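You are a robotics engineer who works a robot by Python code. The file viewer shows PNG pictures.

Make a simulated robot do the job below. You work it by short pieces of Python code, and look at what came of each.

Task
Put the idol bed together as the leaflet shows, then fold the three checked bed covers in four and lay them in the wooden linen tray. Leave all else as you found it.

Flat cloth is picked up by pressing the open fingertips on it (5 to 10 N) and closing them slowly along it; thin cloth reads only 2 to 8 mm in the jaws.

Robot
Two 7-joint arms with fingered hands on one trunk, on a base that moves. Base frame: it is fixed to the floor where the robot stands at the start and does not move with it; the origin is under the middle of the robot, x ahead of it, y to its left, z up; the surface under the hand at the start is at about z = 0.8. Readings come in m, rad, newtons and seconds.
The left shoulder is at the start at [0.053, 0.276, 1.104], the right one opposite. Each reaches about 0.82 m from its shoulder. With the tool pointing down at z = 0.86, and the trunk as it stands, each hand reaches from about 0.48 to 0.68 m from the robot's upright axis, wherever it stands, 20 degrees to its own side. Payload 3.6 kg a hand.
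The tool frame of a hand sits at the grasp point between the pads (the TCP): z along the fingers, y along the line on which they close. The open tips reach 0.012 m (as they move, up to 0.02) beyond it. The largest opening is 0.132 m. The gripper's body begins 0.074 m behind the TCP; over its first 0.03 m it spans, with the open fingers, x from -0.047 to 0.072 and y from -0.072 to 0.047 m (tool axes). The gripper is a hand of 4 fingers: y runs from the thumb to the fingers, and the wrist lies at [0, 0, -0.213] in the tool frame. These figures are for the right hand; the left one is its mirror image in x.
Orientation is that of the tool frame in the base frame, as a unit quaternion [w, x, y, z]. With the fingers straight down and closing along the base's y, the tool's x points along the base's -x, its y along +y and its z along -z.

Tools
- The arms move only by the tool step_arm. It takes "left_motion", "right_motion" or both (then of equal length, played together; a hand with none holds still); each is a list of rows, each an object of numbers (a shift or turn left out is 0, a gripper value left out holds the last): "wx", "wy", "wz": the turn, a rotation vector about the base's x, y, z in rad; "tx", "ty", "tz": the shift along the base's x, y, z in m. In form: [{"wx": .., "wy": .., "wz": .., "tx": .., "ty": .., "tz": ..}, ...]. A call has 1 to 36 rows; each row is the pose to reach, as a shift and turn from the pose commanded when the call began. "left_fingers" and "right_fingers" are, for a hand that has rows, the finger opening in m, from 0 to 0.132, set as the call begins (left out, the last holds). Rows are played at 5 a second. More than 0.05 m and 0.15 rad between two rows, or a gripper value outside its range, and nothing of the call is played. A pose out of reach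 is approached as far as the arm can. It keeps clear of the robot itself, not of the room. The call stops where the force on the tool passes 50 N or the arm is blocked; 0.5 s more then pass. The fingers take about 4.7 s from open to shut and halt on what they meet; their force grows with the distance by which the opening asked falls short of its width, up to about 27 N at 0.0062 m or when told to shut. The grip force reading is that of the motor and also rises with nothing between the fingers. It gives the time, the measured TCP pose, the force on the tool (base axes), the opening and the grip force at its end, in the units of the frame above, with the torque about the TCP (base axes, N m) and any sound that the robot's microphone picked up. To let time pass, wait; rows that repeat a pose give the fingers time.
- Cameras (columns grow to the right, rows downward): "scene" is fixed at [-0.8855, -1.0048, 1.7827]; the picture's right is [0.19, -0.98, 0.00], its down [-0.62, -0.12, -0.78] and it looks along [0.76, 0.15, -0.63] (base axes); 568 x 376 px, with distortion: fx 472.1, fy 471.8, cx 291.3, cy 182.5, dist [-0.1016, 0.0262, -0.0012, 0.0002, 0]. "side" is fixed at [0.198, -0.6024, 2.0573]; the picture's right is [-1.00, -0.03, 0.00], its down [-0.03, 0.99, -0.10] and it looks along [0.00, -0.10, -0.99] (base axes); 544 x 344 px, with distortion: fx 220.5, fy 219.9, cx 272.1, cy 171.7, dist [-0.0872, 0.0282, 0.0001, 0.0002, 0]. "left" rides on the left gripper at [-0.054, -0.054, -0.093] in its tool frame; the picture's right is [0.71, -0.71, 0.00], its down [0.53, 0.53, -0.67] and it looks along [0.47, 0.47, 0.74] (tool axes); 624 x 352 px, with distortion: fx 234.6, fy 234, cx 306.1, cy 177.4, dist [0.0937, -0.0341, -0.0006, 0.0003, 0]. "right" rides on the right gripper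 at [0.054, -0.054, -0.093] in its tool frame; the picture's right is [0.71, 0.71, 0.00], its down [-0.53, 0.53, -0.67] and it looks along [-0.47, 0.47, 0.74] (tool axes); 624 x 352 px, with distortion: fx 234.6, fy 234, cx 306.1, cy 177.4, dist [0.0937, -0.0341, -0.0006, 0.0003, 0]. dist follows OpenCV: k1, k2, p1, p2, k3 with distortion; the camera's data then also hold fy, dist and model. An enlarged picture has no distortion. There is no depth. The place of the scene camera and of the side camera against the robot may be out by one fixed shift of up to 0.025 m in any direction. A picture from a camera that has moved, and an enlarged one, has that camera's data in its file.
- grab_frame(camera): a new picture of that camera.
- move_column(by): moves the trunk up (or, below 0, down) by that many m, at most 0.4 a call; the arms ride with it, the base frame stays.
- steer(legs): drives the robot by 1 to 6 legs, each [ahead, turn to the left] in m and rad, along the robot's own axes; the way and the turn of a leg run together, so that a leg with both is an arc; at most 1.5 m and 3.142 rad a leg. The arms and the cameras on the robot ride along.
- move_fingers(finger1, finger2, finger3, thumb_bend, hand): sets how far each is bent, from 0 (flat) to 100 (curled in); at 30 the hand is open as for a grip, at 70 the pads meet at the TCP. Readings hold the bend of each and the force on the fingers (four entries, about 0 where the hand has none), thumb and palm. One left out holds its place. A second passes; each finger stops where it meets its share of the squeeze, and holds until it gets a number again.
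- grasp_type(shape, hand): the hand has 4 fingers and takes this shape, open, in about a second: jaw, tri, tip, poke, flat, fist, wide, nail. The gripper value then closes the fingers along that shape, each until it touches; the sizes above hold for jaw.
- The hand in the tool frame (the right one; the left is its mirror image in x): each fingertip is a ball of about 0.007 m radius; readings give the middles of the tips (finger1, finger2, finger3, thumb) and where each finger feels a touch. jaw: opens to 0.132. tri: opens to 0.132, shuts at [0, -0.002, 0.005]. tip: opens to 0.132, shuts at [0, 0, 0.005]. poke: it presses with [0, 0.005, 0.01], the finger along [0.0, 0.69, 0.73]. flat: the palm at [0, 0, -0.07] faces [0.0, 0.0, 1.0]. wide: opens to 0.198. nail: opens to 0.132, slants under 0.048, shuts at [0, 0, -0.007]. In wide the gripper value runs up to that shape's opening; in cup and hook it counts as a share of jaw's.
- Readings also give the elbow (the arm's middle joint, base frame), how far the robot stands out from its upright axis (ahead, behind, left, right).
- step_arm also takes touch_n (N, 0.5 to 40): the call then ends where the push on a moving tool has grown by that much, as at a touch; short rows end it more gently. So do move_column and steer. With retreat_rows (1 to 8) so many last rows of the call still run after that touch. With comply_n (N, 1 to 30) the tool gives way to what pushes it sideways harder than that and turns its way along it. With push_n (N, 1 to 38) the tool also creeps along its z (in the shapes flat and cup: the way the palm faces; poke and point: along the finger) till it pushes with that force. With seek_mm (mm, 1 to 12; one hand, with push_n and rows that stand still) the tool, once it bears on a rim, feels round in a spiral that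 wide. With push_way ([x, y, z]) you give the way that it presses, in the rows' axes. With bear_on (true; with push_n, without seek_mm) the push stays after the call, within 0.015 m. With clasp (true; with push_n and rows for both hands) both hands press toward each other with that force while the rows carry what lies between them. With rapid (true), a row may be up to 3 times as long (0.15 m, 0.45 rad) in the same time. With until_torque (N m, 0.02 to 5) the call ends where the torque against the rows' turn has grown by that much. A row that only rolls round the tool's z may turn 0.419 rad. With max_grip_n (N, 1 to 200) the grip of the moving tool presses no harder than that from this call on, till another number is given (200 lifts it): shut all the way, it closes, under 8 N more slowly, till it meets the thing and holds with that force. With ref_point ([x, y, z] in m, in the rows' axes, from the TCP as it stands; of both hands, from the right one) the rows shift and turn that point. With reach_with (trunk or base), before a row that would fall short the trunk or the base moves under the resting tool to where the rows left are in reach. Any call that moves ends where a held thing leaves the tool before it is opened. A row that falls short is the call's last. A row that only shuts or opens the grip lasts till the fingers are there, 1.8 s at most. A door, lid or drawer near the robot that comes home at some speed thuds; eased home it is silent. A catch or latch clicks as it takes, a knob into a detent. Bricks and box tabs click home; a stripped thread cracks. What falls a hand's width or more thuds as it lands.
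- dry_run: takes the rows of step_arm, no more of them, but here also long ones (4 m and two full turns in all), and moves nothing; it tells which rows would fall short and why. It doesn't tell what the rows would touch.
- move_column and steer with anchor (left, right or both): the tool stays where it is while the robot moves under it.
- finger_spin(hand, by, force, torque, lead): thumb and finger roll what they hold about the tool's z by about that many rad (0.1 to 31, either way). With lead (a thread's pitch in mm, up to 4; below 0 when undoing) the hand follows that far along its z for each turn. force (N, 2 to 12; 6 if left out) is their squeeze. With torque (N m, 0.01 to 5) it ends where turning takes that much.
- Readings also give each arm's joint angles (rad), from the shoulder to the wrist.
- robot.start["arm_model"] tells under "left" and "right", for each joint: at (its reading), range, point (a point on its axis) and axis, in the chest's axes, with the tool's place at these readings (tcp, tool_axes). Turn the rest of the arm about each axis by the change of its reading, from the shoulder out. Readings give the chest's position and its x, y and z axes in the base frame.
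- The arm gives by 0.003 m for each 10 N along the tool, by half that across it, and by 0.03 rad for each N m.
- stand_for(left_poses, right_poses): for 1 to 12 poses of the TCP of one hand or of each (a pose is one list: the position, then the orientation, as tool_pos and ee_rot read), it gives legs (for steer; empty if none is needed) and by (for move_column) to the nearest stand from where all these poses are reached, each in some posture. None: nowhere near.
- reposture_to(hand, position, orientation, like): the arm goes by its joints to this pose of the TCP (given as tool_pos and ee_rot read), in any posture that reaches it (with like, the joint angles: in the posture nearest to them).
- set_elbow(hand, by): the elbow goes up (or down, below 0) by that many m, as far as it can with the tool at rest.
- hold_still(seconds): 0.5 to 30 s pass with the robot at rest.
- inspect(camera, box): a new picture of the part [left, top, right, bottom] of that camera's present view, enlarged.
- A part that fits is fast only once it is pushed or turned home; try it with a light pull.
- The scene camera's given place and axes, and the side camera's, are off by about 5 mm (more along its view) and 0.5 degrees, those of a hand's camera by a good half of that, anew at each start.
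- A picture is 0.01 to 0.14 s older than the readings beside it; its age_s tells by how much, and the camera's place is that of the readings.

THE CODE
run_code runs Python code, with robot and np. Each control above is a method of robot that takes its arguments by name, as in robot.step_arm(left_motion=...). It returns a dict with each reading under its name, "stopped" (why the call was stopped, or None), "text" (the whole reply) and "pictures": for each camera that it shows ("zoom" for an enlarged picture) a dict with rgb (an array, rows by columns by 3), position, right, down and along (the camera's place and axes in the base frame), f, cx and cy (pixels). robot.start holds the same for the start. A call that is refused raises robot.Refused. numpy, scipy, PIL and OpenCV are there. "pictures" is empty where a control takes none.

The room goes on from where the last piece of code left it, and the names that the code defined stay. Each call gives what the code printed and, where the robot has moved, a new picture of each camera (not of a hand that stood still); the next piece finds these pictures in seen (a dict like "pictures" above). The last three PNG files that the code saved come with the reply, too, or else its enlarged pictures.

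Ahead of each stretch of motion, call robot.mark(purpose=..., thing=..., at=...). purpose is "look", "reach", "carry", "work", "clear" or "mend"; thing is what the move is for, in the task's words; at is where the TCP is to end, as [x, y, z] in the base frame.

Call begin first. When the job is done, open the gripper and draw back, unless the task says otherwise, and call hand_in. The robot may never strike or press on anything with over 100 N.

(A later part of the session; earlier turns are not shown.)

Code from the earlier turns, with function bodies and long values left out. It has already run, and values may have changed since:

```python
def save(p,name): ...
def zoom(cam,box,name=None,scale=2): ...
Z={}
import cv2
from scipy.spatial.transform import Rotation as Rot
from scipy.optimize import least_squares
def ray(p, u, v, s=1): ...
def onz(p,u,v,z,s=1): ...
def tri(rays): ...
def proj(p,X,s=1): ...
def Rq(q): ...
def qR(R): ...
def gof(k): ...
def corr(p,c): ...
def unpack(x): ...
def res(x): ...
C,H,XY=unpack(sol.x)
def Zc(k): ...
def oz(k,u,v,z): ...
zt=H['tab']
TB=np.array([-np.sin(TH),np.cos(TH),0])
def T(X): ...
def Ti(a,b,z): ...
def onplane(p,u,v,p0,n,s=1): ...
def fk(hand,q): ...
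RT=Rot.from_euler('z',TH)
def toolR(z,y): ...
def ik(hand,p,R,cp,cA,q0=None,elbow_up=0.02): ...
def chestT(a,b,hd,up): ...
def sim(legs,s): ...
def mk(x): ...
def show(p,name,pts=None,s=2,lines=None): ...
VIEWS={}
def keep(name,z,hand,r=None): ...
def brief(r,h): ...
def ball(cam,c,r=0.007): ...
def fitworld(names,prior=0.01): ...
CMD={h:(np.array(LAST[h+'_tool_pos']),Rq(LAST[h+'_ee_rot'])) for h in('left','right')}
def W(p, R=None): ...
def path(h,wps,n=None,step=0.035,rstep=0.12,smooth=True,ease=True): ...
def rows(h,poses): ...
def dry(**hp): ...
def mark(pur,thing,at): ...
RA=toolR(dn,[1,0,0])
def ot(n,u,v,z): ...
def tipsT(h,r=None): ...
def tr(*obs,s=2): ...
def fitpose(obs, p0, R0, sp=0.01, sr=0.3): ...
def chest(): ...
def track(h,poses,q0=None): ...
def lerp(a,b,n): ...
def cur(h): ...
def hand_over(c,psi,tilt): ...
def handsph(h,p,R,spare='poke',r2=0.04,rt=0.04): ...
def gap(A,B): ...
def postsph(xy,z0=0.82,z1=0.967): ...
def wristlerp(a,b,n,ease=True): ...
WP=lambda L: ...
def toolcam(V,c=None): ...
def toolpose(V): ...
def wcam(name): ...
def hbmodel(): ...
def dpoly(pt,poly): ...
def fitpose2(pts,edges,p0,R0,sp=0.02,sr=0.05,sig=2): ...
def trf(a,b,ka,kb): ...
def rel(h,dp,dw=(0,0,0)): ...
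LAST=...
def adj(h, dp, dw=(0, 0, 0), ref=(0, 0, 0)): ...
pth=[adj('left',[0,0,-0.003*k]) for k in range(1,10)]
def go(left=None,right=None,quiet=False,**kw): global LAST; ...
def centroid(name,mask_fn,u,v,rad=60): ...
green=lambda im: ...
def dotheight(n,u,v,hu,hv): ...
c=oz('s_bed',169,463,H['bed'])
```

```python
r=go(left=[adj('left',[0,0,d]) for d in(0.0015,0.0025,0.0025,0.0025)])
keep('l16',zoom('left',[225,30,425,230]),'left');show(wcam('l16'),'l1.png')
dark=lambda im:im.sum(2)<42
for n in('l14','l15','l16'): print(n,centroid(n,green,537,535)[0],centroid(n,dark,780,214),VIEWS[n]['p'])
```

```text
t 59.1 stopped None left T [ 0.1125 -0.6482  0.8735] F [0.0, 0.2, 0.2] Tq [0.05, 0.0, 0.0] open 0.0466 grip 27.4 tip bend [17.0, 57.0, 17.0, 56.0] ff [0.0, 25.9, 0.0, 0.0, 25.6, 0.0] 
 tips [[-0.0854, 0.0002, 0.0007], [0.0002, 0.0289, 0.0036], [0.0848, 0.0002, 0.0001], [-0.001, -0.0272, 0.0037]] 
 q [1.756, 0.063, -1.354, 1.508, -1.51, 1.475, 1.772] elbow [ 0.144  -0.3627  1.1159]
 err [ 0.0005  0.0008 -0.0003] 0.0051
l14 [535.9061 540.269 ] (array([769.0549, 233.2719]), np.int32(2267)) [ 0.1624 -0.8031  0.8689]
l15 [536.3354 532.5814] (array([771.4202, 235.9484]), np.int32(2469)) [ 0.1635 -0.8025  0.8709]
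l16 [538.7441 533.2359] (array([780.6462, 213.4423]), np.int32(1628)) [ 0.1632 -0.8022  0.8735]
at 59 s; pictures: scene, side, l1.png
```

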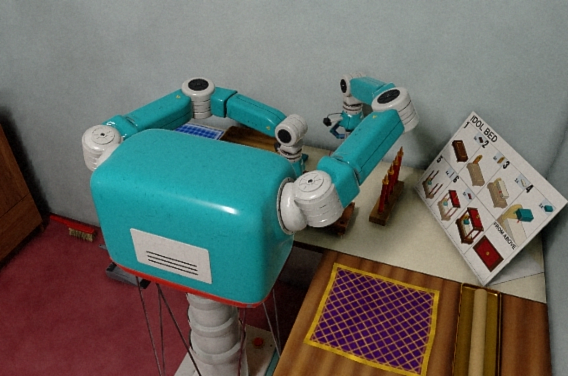

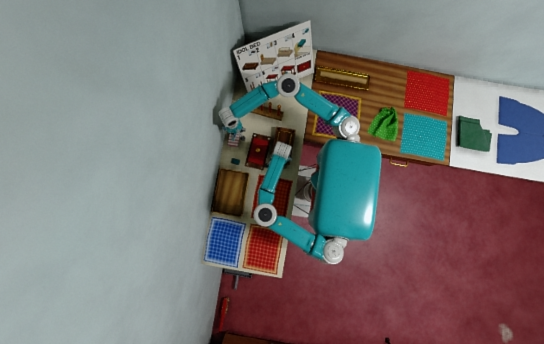

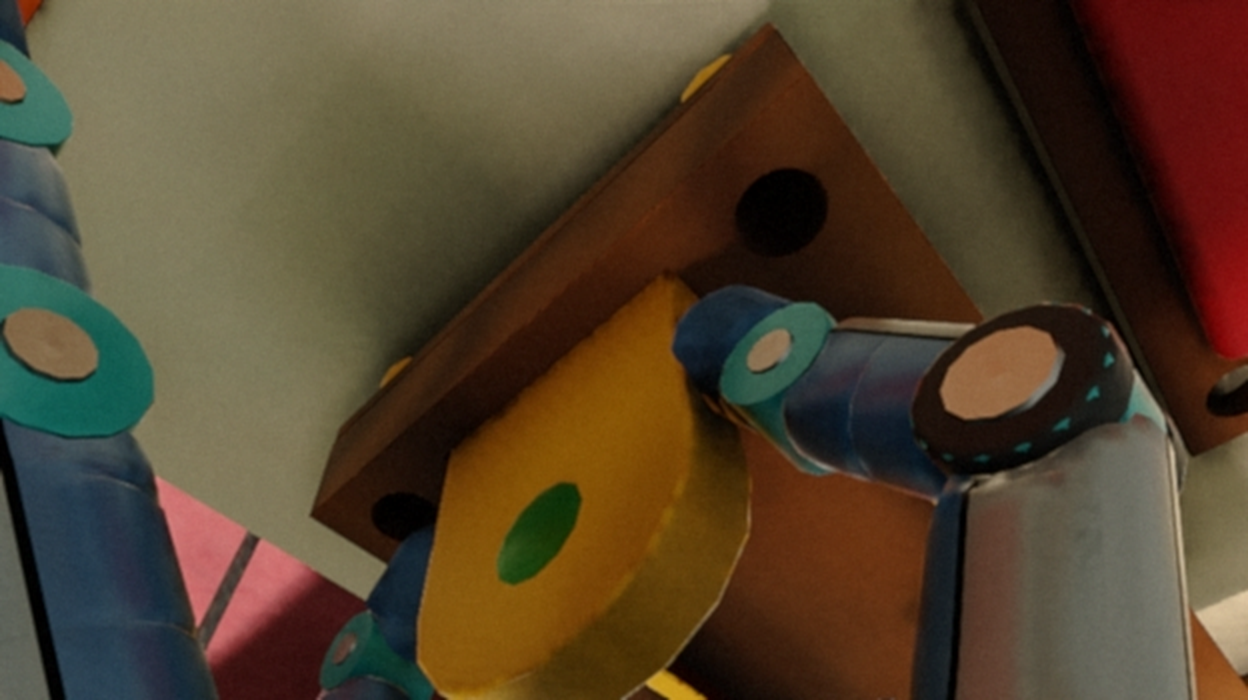

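```python
r=go(left=[adj('left',[-0.0005,-0.0005,d]) for d in(-0.003,-0.006)],quiet=True);print(r['left_force'])
mark('clear','headboard of the idol bed',CMD['left'][0]+[0,0,0.07])
r=go(left=[CMD['left'],adj('left',[0,0,0.001]),adj('left',[0,0,0.002]),adj('left',[0,0,0.003])],left_fingers=0.066)
keep('r11',zoom('right',[255,5,445,195]),'right');show(wcam('r11'),'l1.png')
Z['t_m']=zoom('side',[205,105,275,170],'l2.png')
```

```text
[0.7, 1.6, 2.1]
t 62.3 stopped None left T [ 0.1114 -0.6491  0.8715] F [-0.3, 0.0, -0.2] Tq [0.01, -0.04, 0.0] open 0.0662 grip 0.1 tip bend [5.0, 50.0, 5.0, 50.0] ff [0.1, 0.1, 0.1, 0.1, 0.0, 0.0] 
 tips [[-0.0963, 0.0003, -0.0092], [0.0001, 0.0405, 0.0056], [0.0963, 0.0002, -0.0092], [0.0006, -0.0399, 0.005]] 
 q [1.754, 0.059, -1.356, 1.506, -1.511, 1.471, 1.773] elbow [ 0.1441 -0.3639  1.1149]
 err [-0.0001  0.0004  0.0007] 0.0051
at 62 s; pictures: scene, left, side, l1.png, l2.png
```

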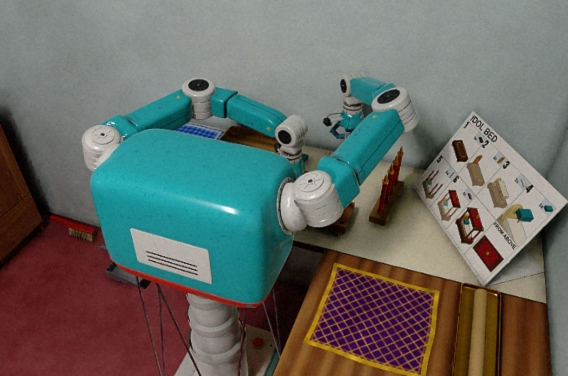

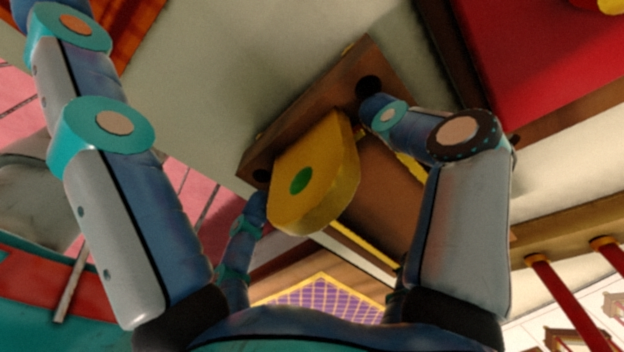

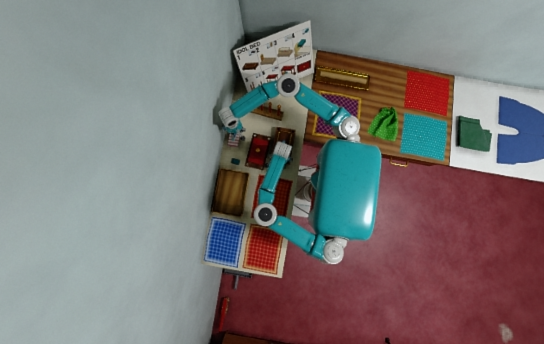

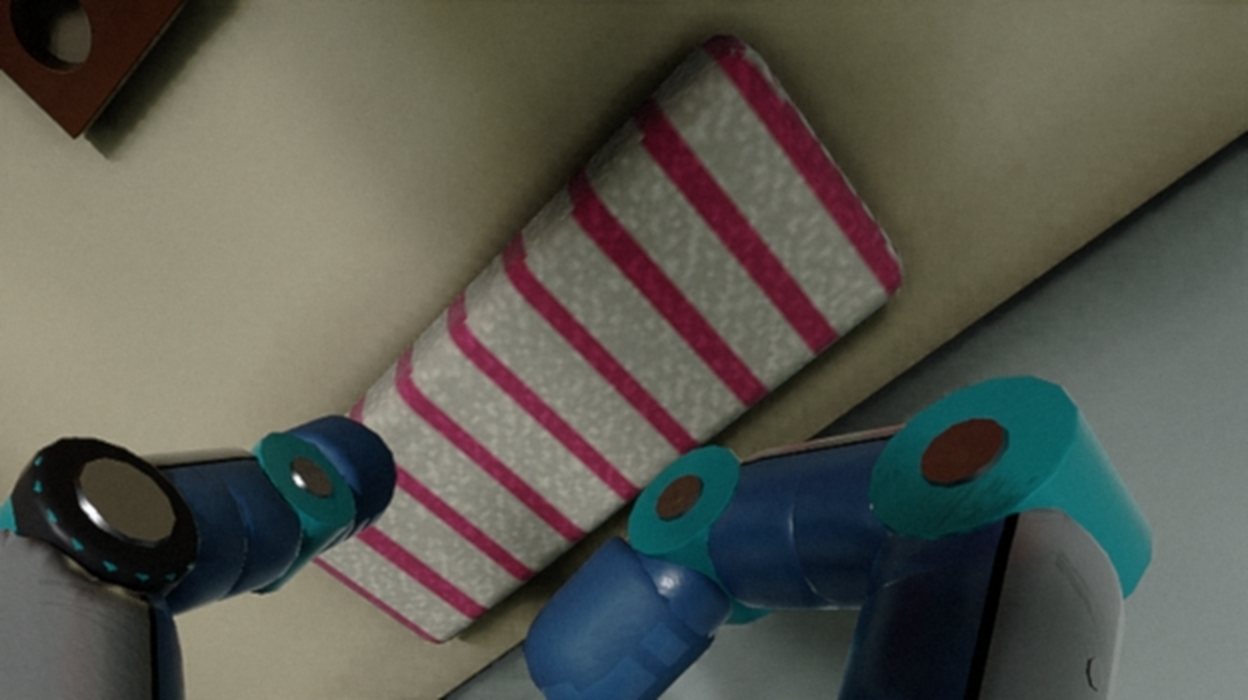

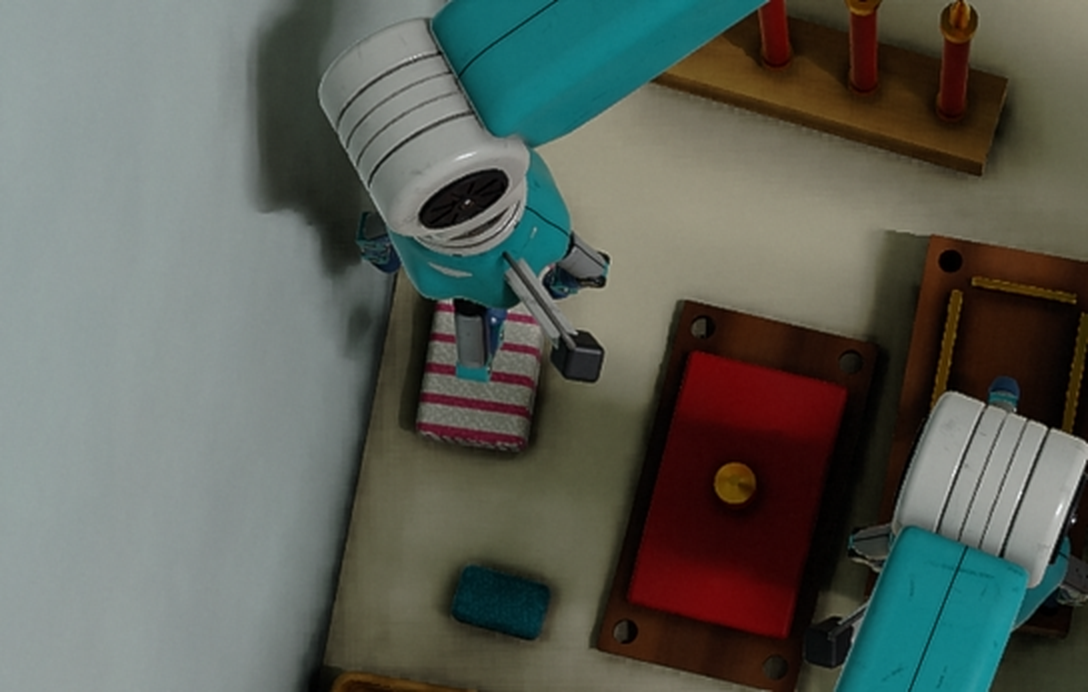

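```python
from scipy.spatial import ConvexHull
def rbox_sil(cam,c,yaw,dims,rho,R=None):
    R=R or RT*Rot.from_euler('z',yaw);pts=[]
    for sx in(-1,1):
        for sy in(-1,1):
            for sz in(-1,1): pts+=ball(cam,c+R.apply(np.array([sx,sy,sz])*(np.array(dims)/2-rho)),rho)
    uv=proj(cam,np.array(pts),2);h=ConvexHull(uv).vertices;return uv[np.r_[h,h[0]]]
matF=[('s_mat',[(420,290),(385,350),(370,395),(378,427),(500,452),(640,478),(772,503),(795,470),(817,385),(808,362),(700,340),(560,314)]),('t_hb',[(445,347),(560,364),(567,375),(545,520),(524,648),(515,655),(460,648),(400,637),(396,625),(418,490),(438,355)])]
matR=[(715,35),(680,68),(640,110),(580,170),(515,237),(455,300),(405,352),(355,405),(745,42),(790,100),(850,185),(900,262),(895,292),(835,340),(765,395),(695,448),(635,497),(583,538),(530,577),(485,612),(440,641),(375,602),(317,562)]
def f(x):
    dims=x[:3];rho=x[3];r=[]
    for k,uv in matF:
        s=rbox_sil(Zc(k),Ti(x[4],x[5],x[10]+dims[2]/2),x[6],dims,rho);r+=[dpoly(np.array(q,float),s)/1.5 for q in uv]
    s=rbox_sil(wcam('r11'),Ti(x[7],x[8],0.798+dims[2]/2),x[9],dims,rho);r+=[dpoly(np.array(q,float),s)/2 for q in matR]
    return np.r_[r,(x[10]-zt)/0.001]
s=least_squares(f,[0.06,0.136,0.022,0.005,0.396,-0.75,-0.03,0.398,-0.75,-0.03,zt],x_scale=0.003,diff_step=1e-3);MAT=s.x;print(MAT,np.abs(s.fun).max())
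zr_=H['bed']+0.005
for nm,(u,v) in dict(W1=(719,153),W2=(668,447),N1=(872,181),N2=(824,473),F1=(737,142),F2=(860,162),H1=(680,465),H2=(806,486)).items(): print(nm,T(oz('t_bed',u,v,zr_)))
print('wall',ot('r11',1248,131,0.798),ot('r11',443,699,0.798),'rail w',np.linalg.norm(ot('l8',1015,364,0.848)-ot('l8',1063,323,0.848)))
```

```text
[ 0.0596  0.1396  0.0194  0.0045  0.3983 -0.7513  0.0291  0.4009 -0.7504  0.0183  0.7955] 1.5683892932890673
W1 [ 0.1465 -0.7981  0.8425]
W2 [ 0.1474 -0.662   0.8425]
N1 [ 0.0766 -0.7966  0.8425]
N2 [ 0.0771 -0.6618  0.8425]
F1 [ 0.1393 -0.8044  0.8425]
F2 [ 0.0833 -0.8044  0.8425]
H1 [ 0.1408 -0.6549  0.8425]
H2 [ 0.084  -0.6547  0.8425]
wall [ 0.458  -0.6194  0.798 ] [ 0.4586 -0.8455  0.798 ] rail w 0.005556284106760021
at 62 s; pictures: none, as the robot has not moved
```

```python
mark('reach','mattress of the idol bed',Ti(0.388,-0.7506,0.8165))
LAST=robot.move_fingers(finger2=40,thumb_bend=55,hand='right')
RM=Rot.from_euler('z',0.02)*RA
pb=path('left',[adj('left',[0,0,0.06]),W([0.14,-0.55,0.985]),W([0.17,-0.38,0.99])],n=14)
pa=path('right',[W([0.387,-0.7506,0.85],RM),W([0.388,-0.7506,0.8165],RM)],n=14)
r=go(left=pb,right=pa,max_grip_n=8);print(tipsT('right'))
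keep('r12',zoom('right',[190,70,440,270]),'right');show(toolcam(VIEWS['r12']),'l1.png',LAST['right_fingertips'])
```

```text
t 66.7 stopped None left T [ 0.1692 -0.3791  0.9906] F [-0.1, -0.3, -0.3] Tq [0.05, 0.0, 0.0] open 0.0662 grip 0.1 tip bend [5.0, 50.0, 5.0, 50.0] ff [0.1, 0.0, 0.1, 0.0, 0.0, 0.0] 
 tips [[-0.0963, 0.0003, -0.0092], [0.0001, 0.0405, 0.0056], [0.0963, 0.0002, -0.0092], [0.0006, -0.0399, 0.005]] 
 q [1.634, 0.944, -1.103, 2.066, -1.3, 1.684, 1.485] elbow [ 0.119 -0.098  1.166]
 err [-0.0008  0.0009  0.0006] 0.0034
t 66.7 stopped None right T [ 0.3883 -0.7506  0.8161] F [0.0, 0.0, -0.3] Tq [0.01, 0.01, 0.0] open 0.0338 grip 0.0 fingers bend [76.0, 40.0, 76.0, 56.0] ff [0.1, 0.0, 0.0, 0.0, 0.0, 0.0] 
 tips [[0.0194, 0.0007, -0.0268], [-0.001, 0.0575, 0.0049], [-0.0188, -0.0002, -0.0271], [0.0005, -0.0311, 0.0049]] 
 q [1.649, 0.707, -1.822, 1.11, 1.948, -1.182, 0.614] elbow [ 0.1542 -0.8887  1.131 ]
 err [ 0.0003 -0.     -0.0004] 0.004
[[ 0.3887 -0.7311  0.8428]
 [ 0.4458 -0.7505  0.8111]
 [ 0.3886 -0.7693  0.8433]
 [ 0.3572 -0.7508  0.8113]]
at 67 s; pictures: scene, right, left, side, l1.png
```

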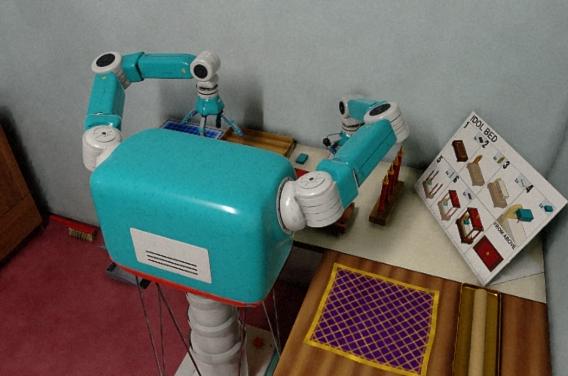

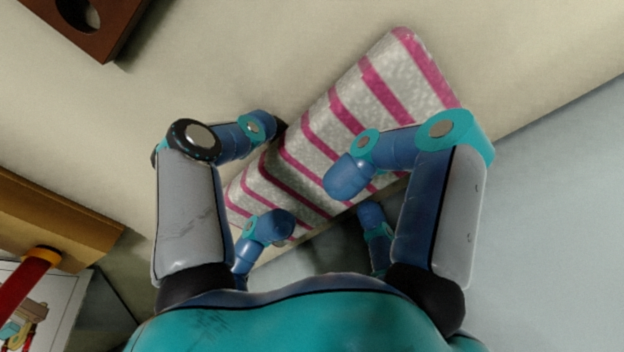

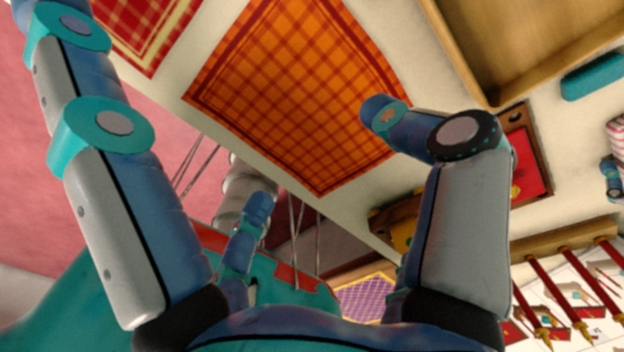

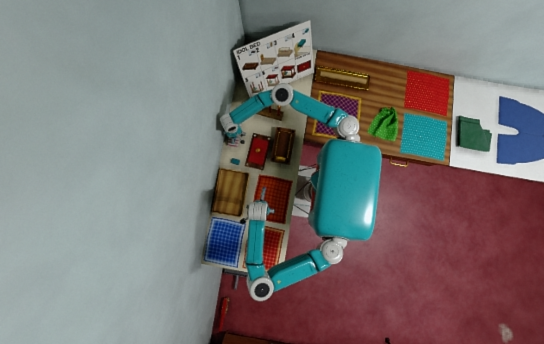

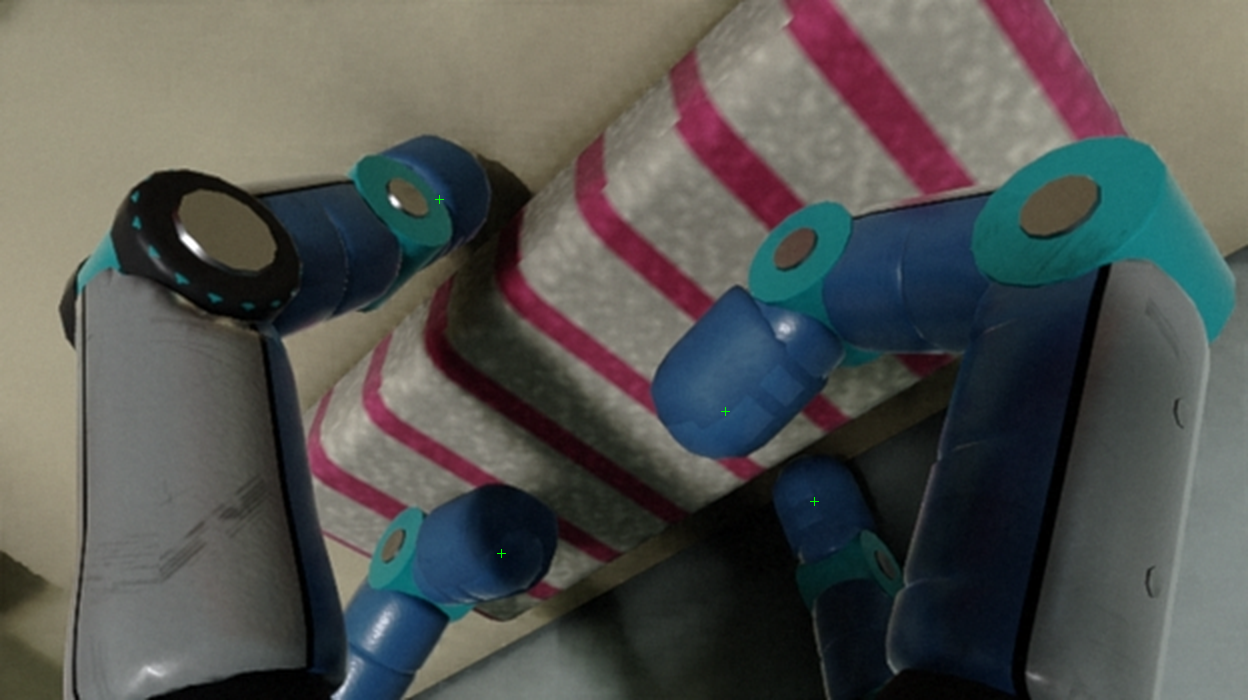

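```python
LAST=robot.move_fingers(finger2=53,thumb_bend=65,hand='right');brief(LAST,'right');print(LAST.get('right_touch'),tipsT('right'))
Z['t_b2']=zoom('side',[245,120,305,172],'l1.png')
keep('r13',zoom('right',[200,15,480,260]),'right');show(toolcam(VIEWS['r13']),'l2.png',LAST['right_fingertips'])
```

```text
t 67.9 stopped None right T [ 0.3883 -0.7505  0.816 ] F [-0.1, 0.1, -0.1] Tq [-0.02, -0.01, 0.0] open 0.0299 grip 3.5 fingers bend [76.0, 45.0, 76.0, 36.0] ff [0.0, 4.0, 0.0, 0.0, 3.9, 0.0] 
 tips [[0.0194, 0.0007, -0.0268], [0.0003, 0.0479, 0.0058], [-0.0188, -0.0002, -0.0271], [-0.0008, -0.0225, 0.0081]] 
 q [1.649, 0.707, -1.822, 1.11, 1.948, -1.183, 0.613] elbow [ 0.1542 -0.8887  1.131 ]
[None, [-0.0008, 0.0431, 0.0059], None, [-0.0004, -0.0169, 0.0074]] [[ 0.3887 -0.731   0.8427]
 [ 0.4362 -0.7493  0.8101]
 [ 0.3886 -0.7692  0.8432]
 [ 0.3658 -0.7518  0.808 ]]
at 68 s; pictures: scene, right, side, l1.png, l2.png
```

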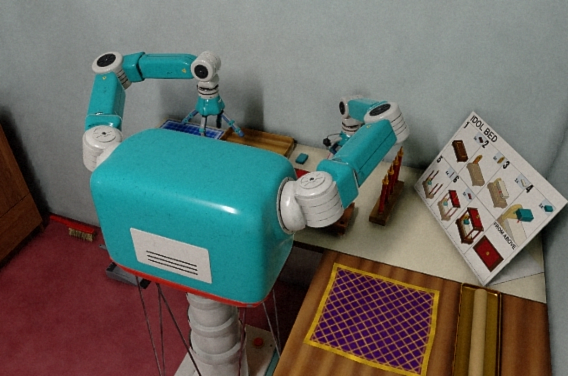

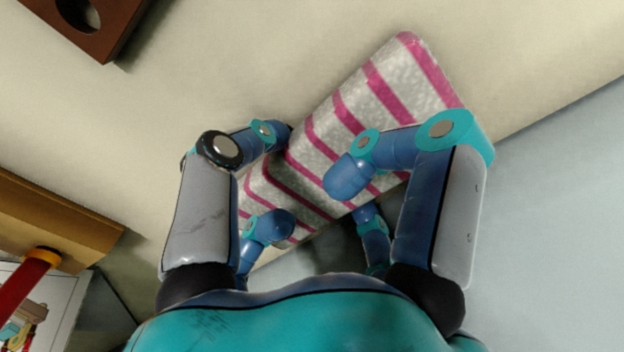

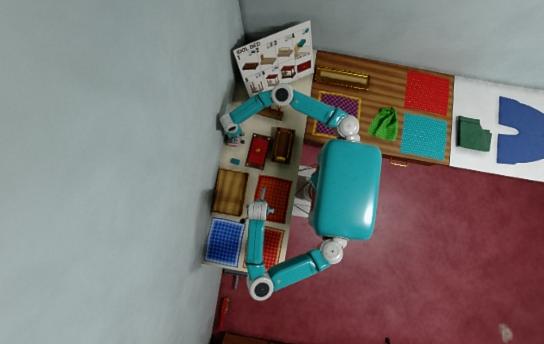

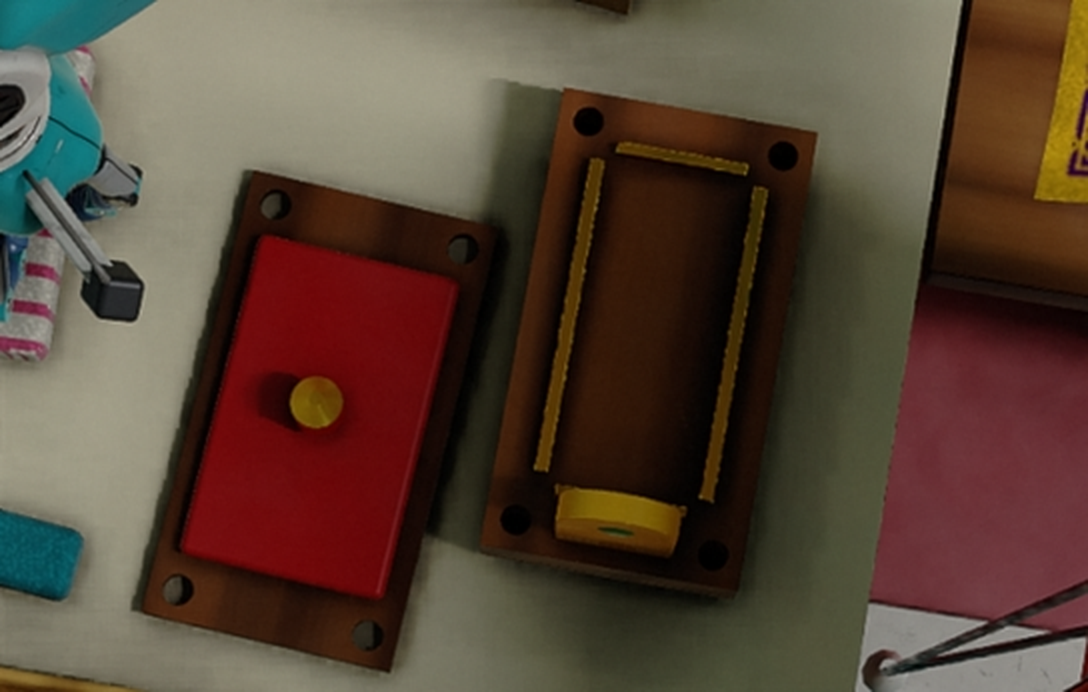

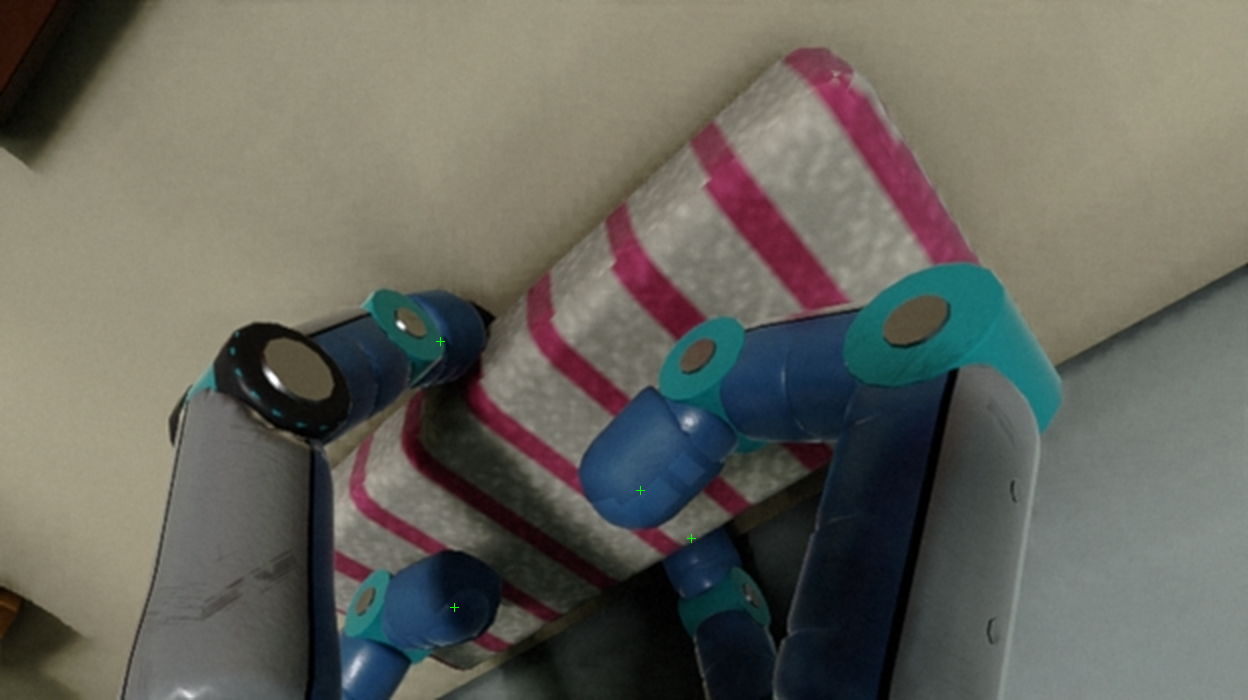

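```python
def bedpose(k,uv):
    hs=np.array([T(oz(k,u,v,H['bed'])) for u,v in uv]);c=hs.mean(0);d=(hs[2]+hs[3]-hs[0]-hs[1])/2
    return c,np.arctan2(-d[0],d[1]),hs
bc,byaw,hs=bedpose('t_b2',[(589,121),(783,156),(515,519),(712,554)]);print(bc,np.degrees(byaw),hs)
OFFR=np.array([0.004,0.001,0.003])
tgt=np.array([bc[0]+OFFR[0]-0.0127,bc[1]-0.002+OFFR[1],0.8405+0.018+0.02])
RP=Rot.from_euler('z',byaw-0.006)*RA
pa=path('right',[W([0.38,-0.75,0.86]),W([0.30,-0.742,0.895]),W([0.17,-0.735,0.895],RP),W(tgt,RP)],step=0.025)
d=dry(right=pa)
if 'every row is in reach' in d['text']:
    mark('carry','mattress of the idol bed',Ti(*tgt)-[0,0,0.02])
    r=go(right=pa)
    keep('r14',zoom('right',[150,0,500,260]),'right');show(wcam('r14'),'l1.png')
    Z['t_b3']=zoom('side',[245,120,305,172],'l2.png')
```

```text
[ 0.1118 -0.728   0.8375] -1.01147976390714 [[ 0.1523 -0.8159  0.8375]
 [ 0.0683 -0.8144  0.8375]
 [ 0.1554 -0.6413  0.8375]
 [ 0.0714 -0.6402  0.8375]]
every row is in reach
right fingertips at the last pose, as now bent (base frame): [[0.146, -0.862, 0.905], [0.19, -0.889, 0.872], [0.14, -0.9, 0.905], [0.121, -0.877, 0.871]]
t 71.3 stopped None right T [ 0.1033 -0.7291  0.8785] F [0.0, 0.1, -0.3] Tq [-0.02, 0.01, 0.01] open 0.0283 grip 5.0 fingers bend [76.0, 43.0, 76.0, 35.0] ff [0.1, 4.9, 0.0, 0.0, 4.8, 0.0] 
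 tips [[0.0194, 0.0007, -0.0268], [0.0001, 0.0493, 0.0062], [-0.0188, -0.0002, -0.0271], [0.0005, -0.0185, 0.0071]] 
 q [1.976, 1.138, -1.916, 2.445, 1.663, -1.049, 1.597] elbow [ 0.0768 -0.9783  1.236 ]
 err [ 0.0002 -0.0001 -0.    ] 0.0092
at 71 s; pictures: scene, right, side, l1.png, l2.png
```

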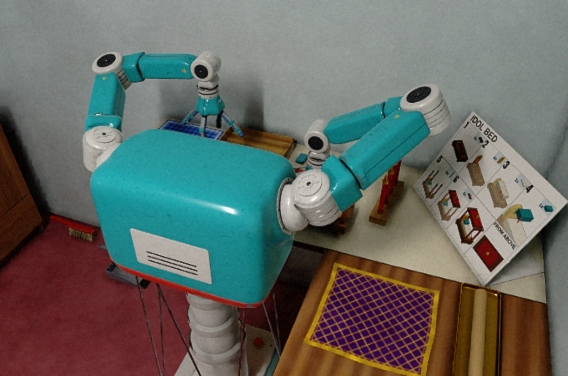

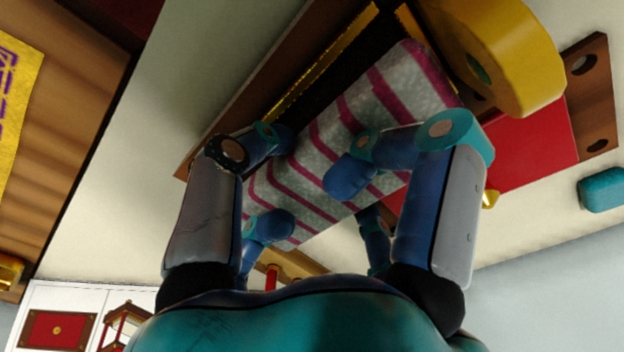

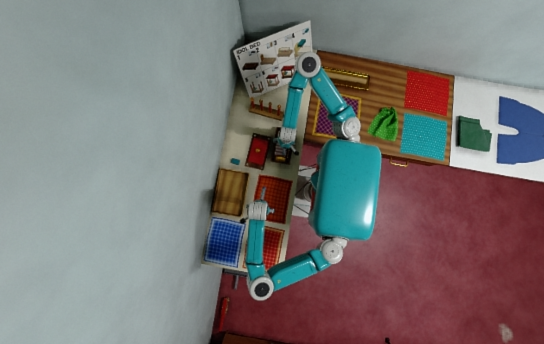

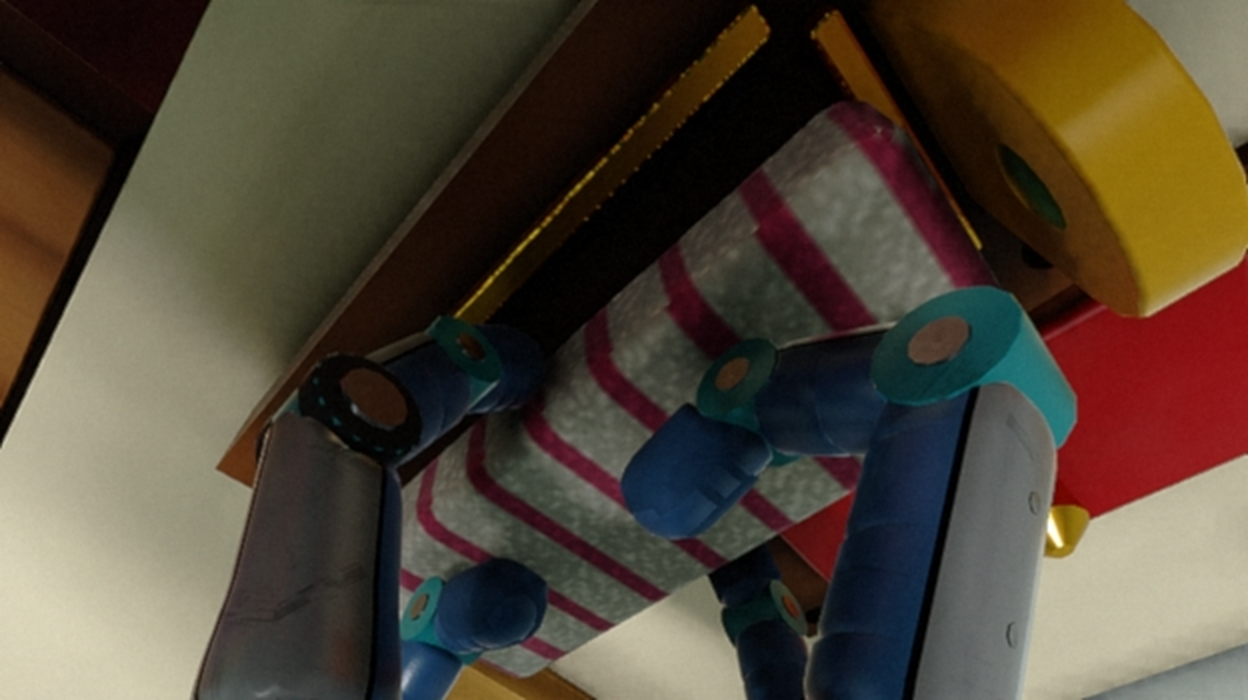

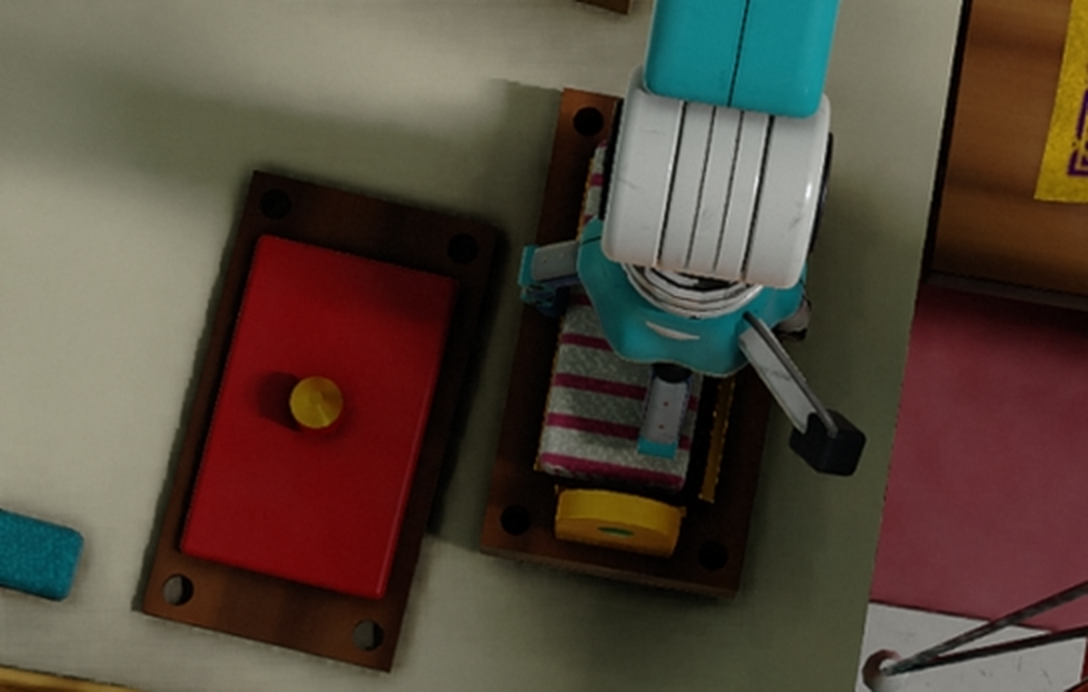

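```python
sil_r=[(845,100),(800,130),(745,178),(665,250),(590,317),(555,350),(470,425),(430,462),(403,487),(885,113),(930,175),(995,283),(850,494),(790,528),(725,565),(665,598),(610,630),(560,660),(525,677),(485,660)]
sil_t=[(602,143),(592,165),(583,225),(562,320),(548,400),(538,460),(545,473),(610,481),(678,490),(686,478),(692,440),(699,400)]
def f(x):
    s=rbox_sil(wcam('r14'),Ti(*x[:3]),0,MAT[:3],MAT[3],RT*Rot.from_rotvec(x[3:]));return np.r_[[dpoly(np.array(q,float),s)/2 for q in sil_r],x[3:5]/0.02]
s=least_squares(f,[0.118,-0.729,0.87,0.001,0.001,-0.02],x_scale=0.003,diff_step=1e-3);mr=s.x;print('mat R',mr[:3],np.degrees(mr[3:]),np.abs(s.fun).max())
for z in(0.8445,0.8465): print(z,'rail in',ot('r14',770,35,z),ot('r14',485,322,z),'out',ot('r14',753,5,z),'head',ot('r14',811,35,z),ot('r14',980,247,z),'corner',ot('r14',216,467,z-0.005))
def f(x):
    s=rbox_sil(Zc('t_b3'),Ti(x[0],x[1],H['bed']+0.03),x[2],MAT[:3],MAT[3]);return [dpoly(np.array(q,float),s)/1.5 for q in sil_t]
s=least_squares(f,[0.118,-0.729,-0.02],x_scale=0.003,diff_step=1e-3);print('mat fixed',s.x[:2],np.degrees(s.x[2]),np.abs(s.fun).max(),'target',bc[:2]+[0,-0.002])
```

```text
mat R [ 0.1201 -0.7293  0.8706] [-0.0003 -0.7286 -1.0109] 1.6038146953257193
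0.8445 rail in [ 0.0833 -0.663   0.8445] [ 0.0822 -0.7373  0.8445] out [ 0.078  -0.6625  0.8445] head [ 0.0882 -0.6584  0.8445] [ 0.1436 -0.6548  0.8445] corner [ 0.0577 -0.8263  0.8395]
0.8465 rail in [ 0.0828 -0.6632  0.8465] [ 0.0816 -0.7363  0.8465] out [ 0.0775 -0.6627  0.8465] head [ 0.0876 -0.6586  0.8465] [ 0.1421 -0.6551  0.8465] corner [ 0.0575 -0.824   0.8415]
mat fixed [ 0.1182 -0.7281] -0.8875817403909698 1.605656709273217 target [ 0.1118 -0.73  ]
at 71 s; pictures: none, as the robot has not moved
```

```python
pa=path('right',[adj('right',[-0.0057,-0.0018,-0.008]),adj('right',[-0.0057,-0.0018,-0.024])],step=0.005,ease=False)
d=dry(right=pa)
r=go(right=pa,touch_n=2.5)
keep('r15',zoom('right',[150,0,500,260]),'right');show(wcam('r15'),'l1.png')
Z['t_b4']=zoom('side',[245,120,305,172],'l2.png')
```

```text
every row is in reach
right fingertips at the last pose, as now bent (base frame): [[0.14, -0.863, 0.881], [0.186, -0.89, 0.848], [0.134, -0.901, 0.881], [0.118, -0.879, 0.847]]
t 73.0 stopped stopped in row 6 (right hand): the force on the tool changed by as much as was asked; the commanded pose now lies on the row's line, as far along as the tool got right T [ 0.0978 -0.7309  0.8634] F [0.1, 0.0, 0.1] Tq [0.0, 0.01, 0.0] open 0.0283 grip 4.4 fingers bend [76.0, 43.0, 76.0, 35.0] ff [0.1, 3.7, 0.0, 0.0, 4.1, 0.0] 
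 tips [[0.0194, 0.0007, -0.0268], [0.0001, 0.0493, 0.0062], [-0.0188, -0.0002, -0.0271], [0.0005, -0.0185, 0.0071]] 
 q [1.936, 1.126, -1.934, 2.468, 1.583, -1.03, 1.648] elbow [ 0.082  -0.9785  1.2259]
 err [ 0.0003 -0.0001  0.0089] 0.0049
["stopped in row 6 (right hand): the force on the tool changed by as much as was asked; the commanded pose now lies on the row's line, as far along as the tool got"]
at 73 s; pictures: scene, right, side, l1.png, l2.png
```

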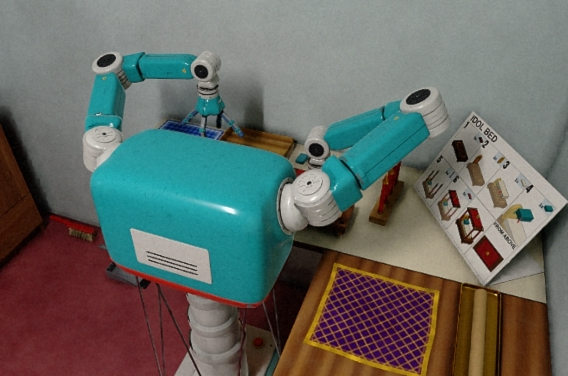

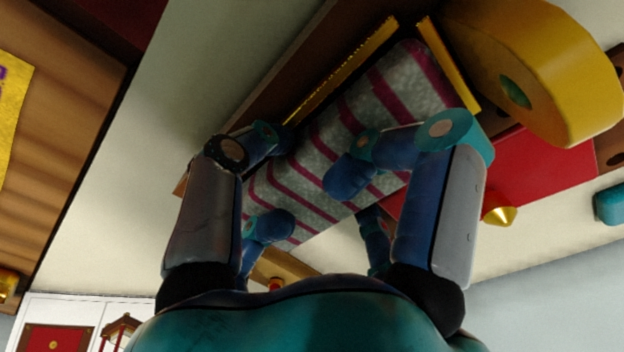

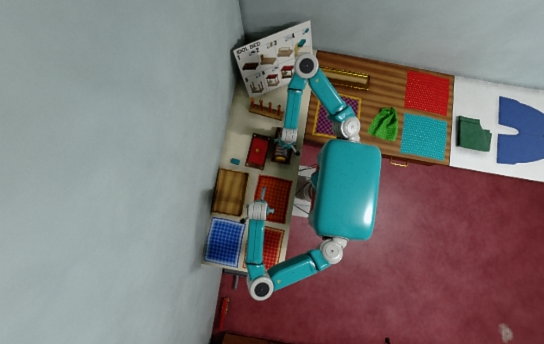

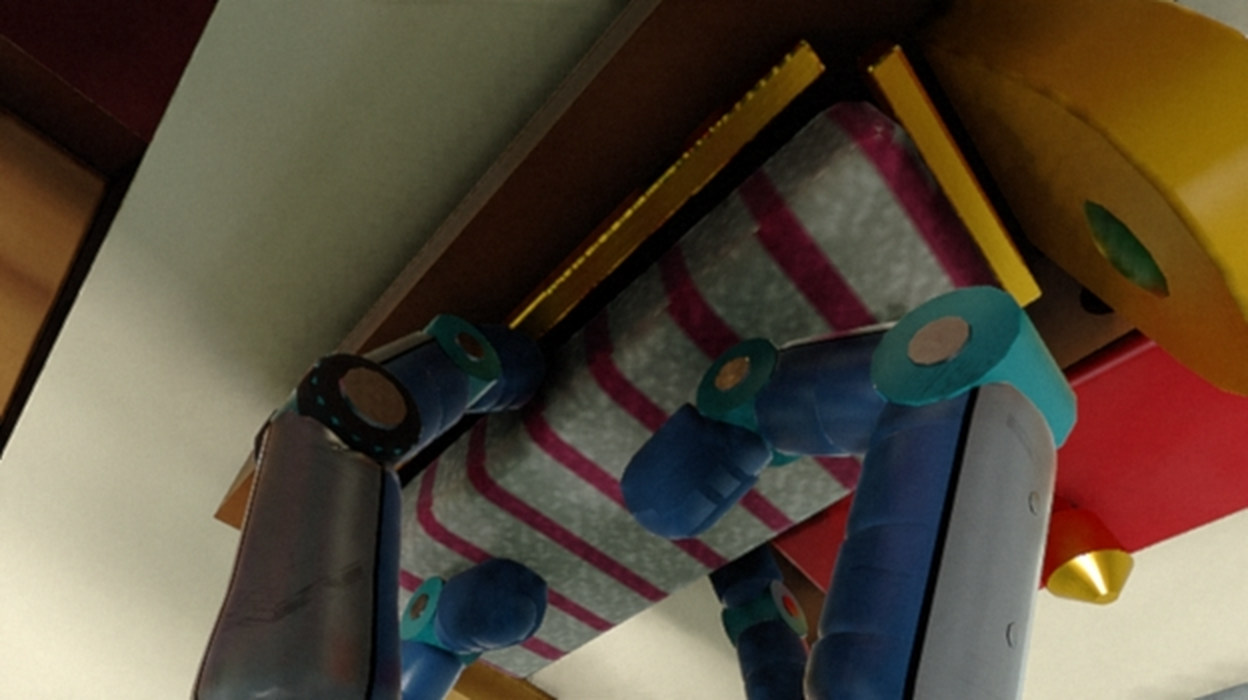

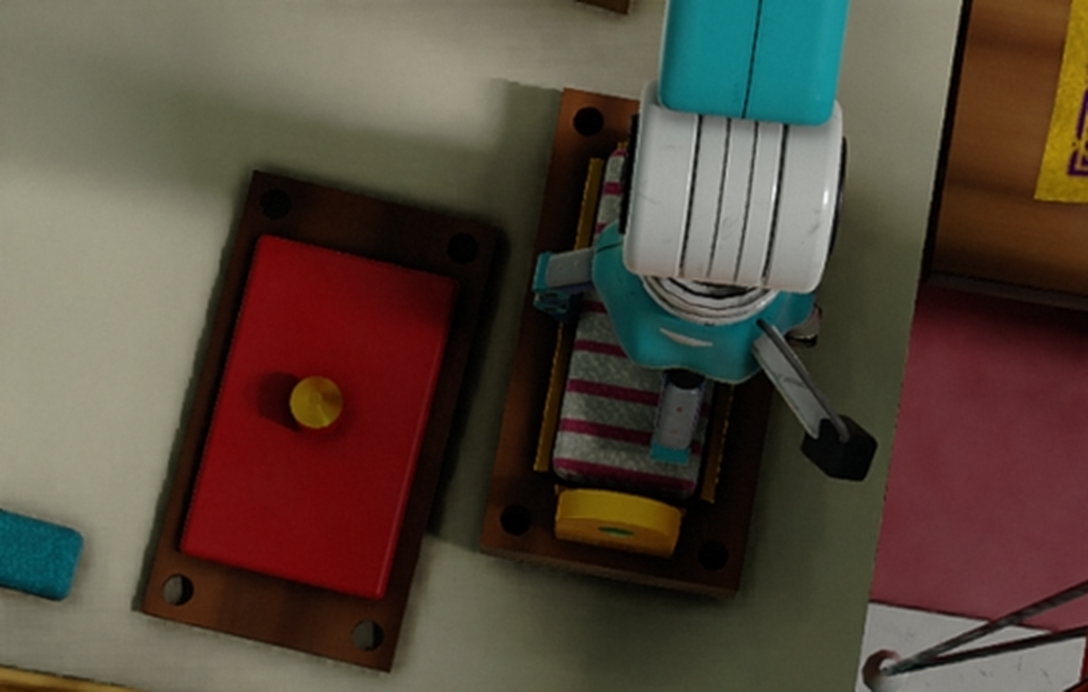

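```python
mark('clear','mattress of the idol bed',CMD['right'][0]+[0,0,0.05])
LAST=robot.move_fingers(finger2=40,thumb_bend=52,hand='right');brief(LAST,'right')
RPi=Rot.from_euler('z',np.radians(3.5))*RA
pa=path('right',[adj('right',[0.002,0,0.035]),W([0.17,-0.715,0.93]),W([0.31,-0.63,0.905],RPi),W([0.355,-0.597,0.85],RPi)],step=0.03)
mark('reach','pillow of the idol bed',Ti(0.356,-0.597,0.812))
r=go(right=pa)
keep('r16',zoom('right',[215,60,415,240]),'right');show(wcam('r16'),'l1.png')
Z['t_b5']=zoom('side',[245,120,305,172],'l2.png')
```

```text
t 73.9 stopped None right T [ 0.0979 -0.7309  0.8634] F [0.1, 0.2, -0.1] Tq [-0.03, 0.01, 0.0] open 0.0304 grip 0.1 fingers bend [76.0, 40.0, 76.0, 37.0] ff [0.1, 0.1, 0.0, 0.0, 0.0, 0.1] 
 tips [[0.0194, 0.0007, -0.0268], [-0.0011, 0.0572, 0.0054], [-0.0188, -0.0002, -0.0271], [-0.0008, -0.0239, 0.0068]] 
 q [1.936, 1.126, -1.934, 2.468, 1.583, -1.03, 1.649] elbow [ 0.082  -0.9785  1.2259]
t 77.2 stopped None right T [ 0.3551 -0.5967  0.8494] F [0.0, 0.3, -0.4] Tq [-0.03, -0.01, 0.01] open 0.0304 grip 0.1 fingers bend [76.0, 40.0, 76.0, 61.0] ff [0.0, 0.1, 0.1, 0.1, 0.0, 0.0] 
 tips [[0.0194, 0.0007, -0.0268], [-0.0011, 0.0572, 0.0054], [-0.0188, -0.0002, -0.0271], [-0.0008, -0.0239, 0.0068]] 
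 q [1.765, 0.452, -1.751, 1.112, 1.943, -1.248, 0.862] elbow [ 0.1652 -0.8012  1.145 ]
 err [ 0.0001  0.0003 -0.0006] 0.002
at 77 s; pictures: scene, right, side, l1.png, l2.png
```

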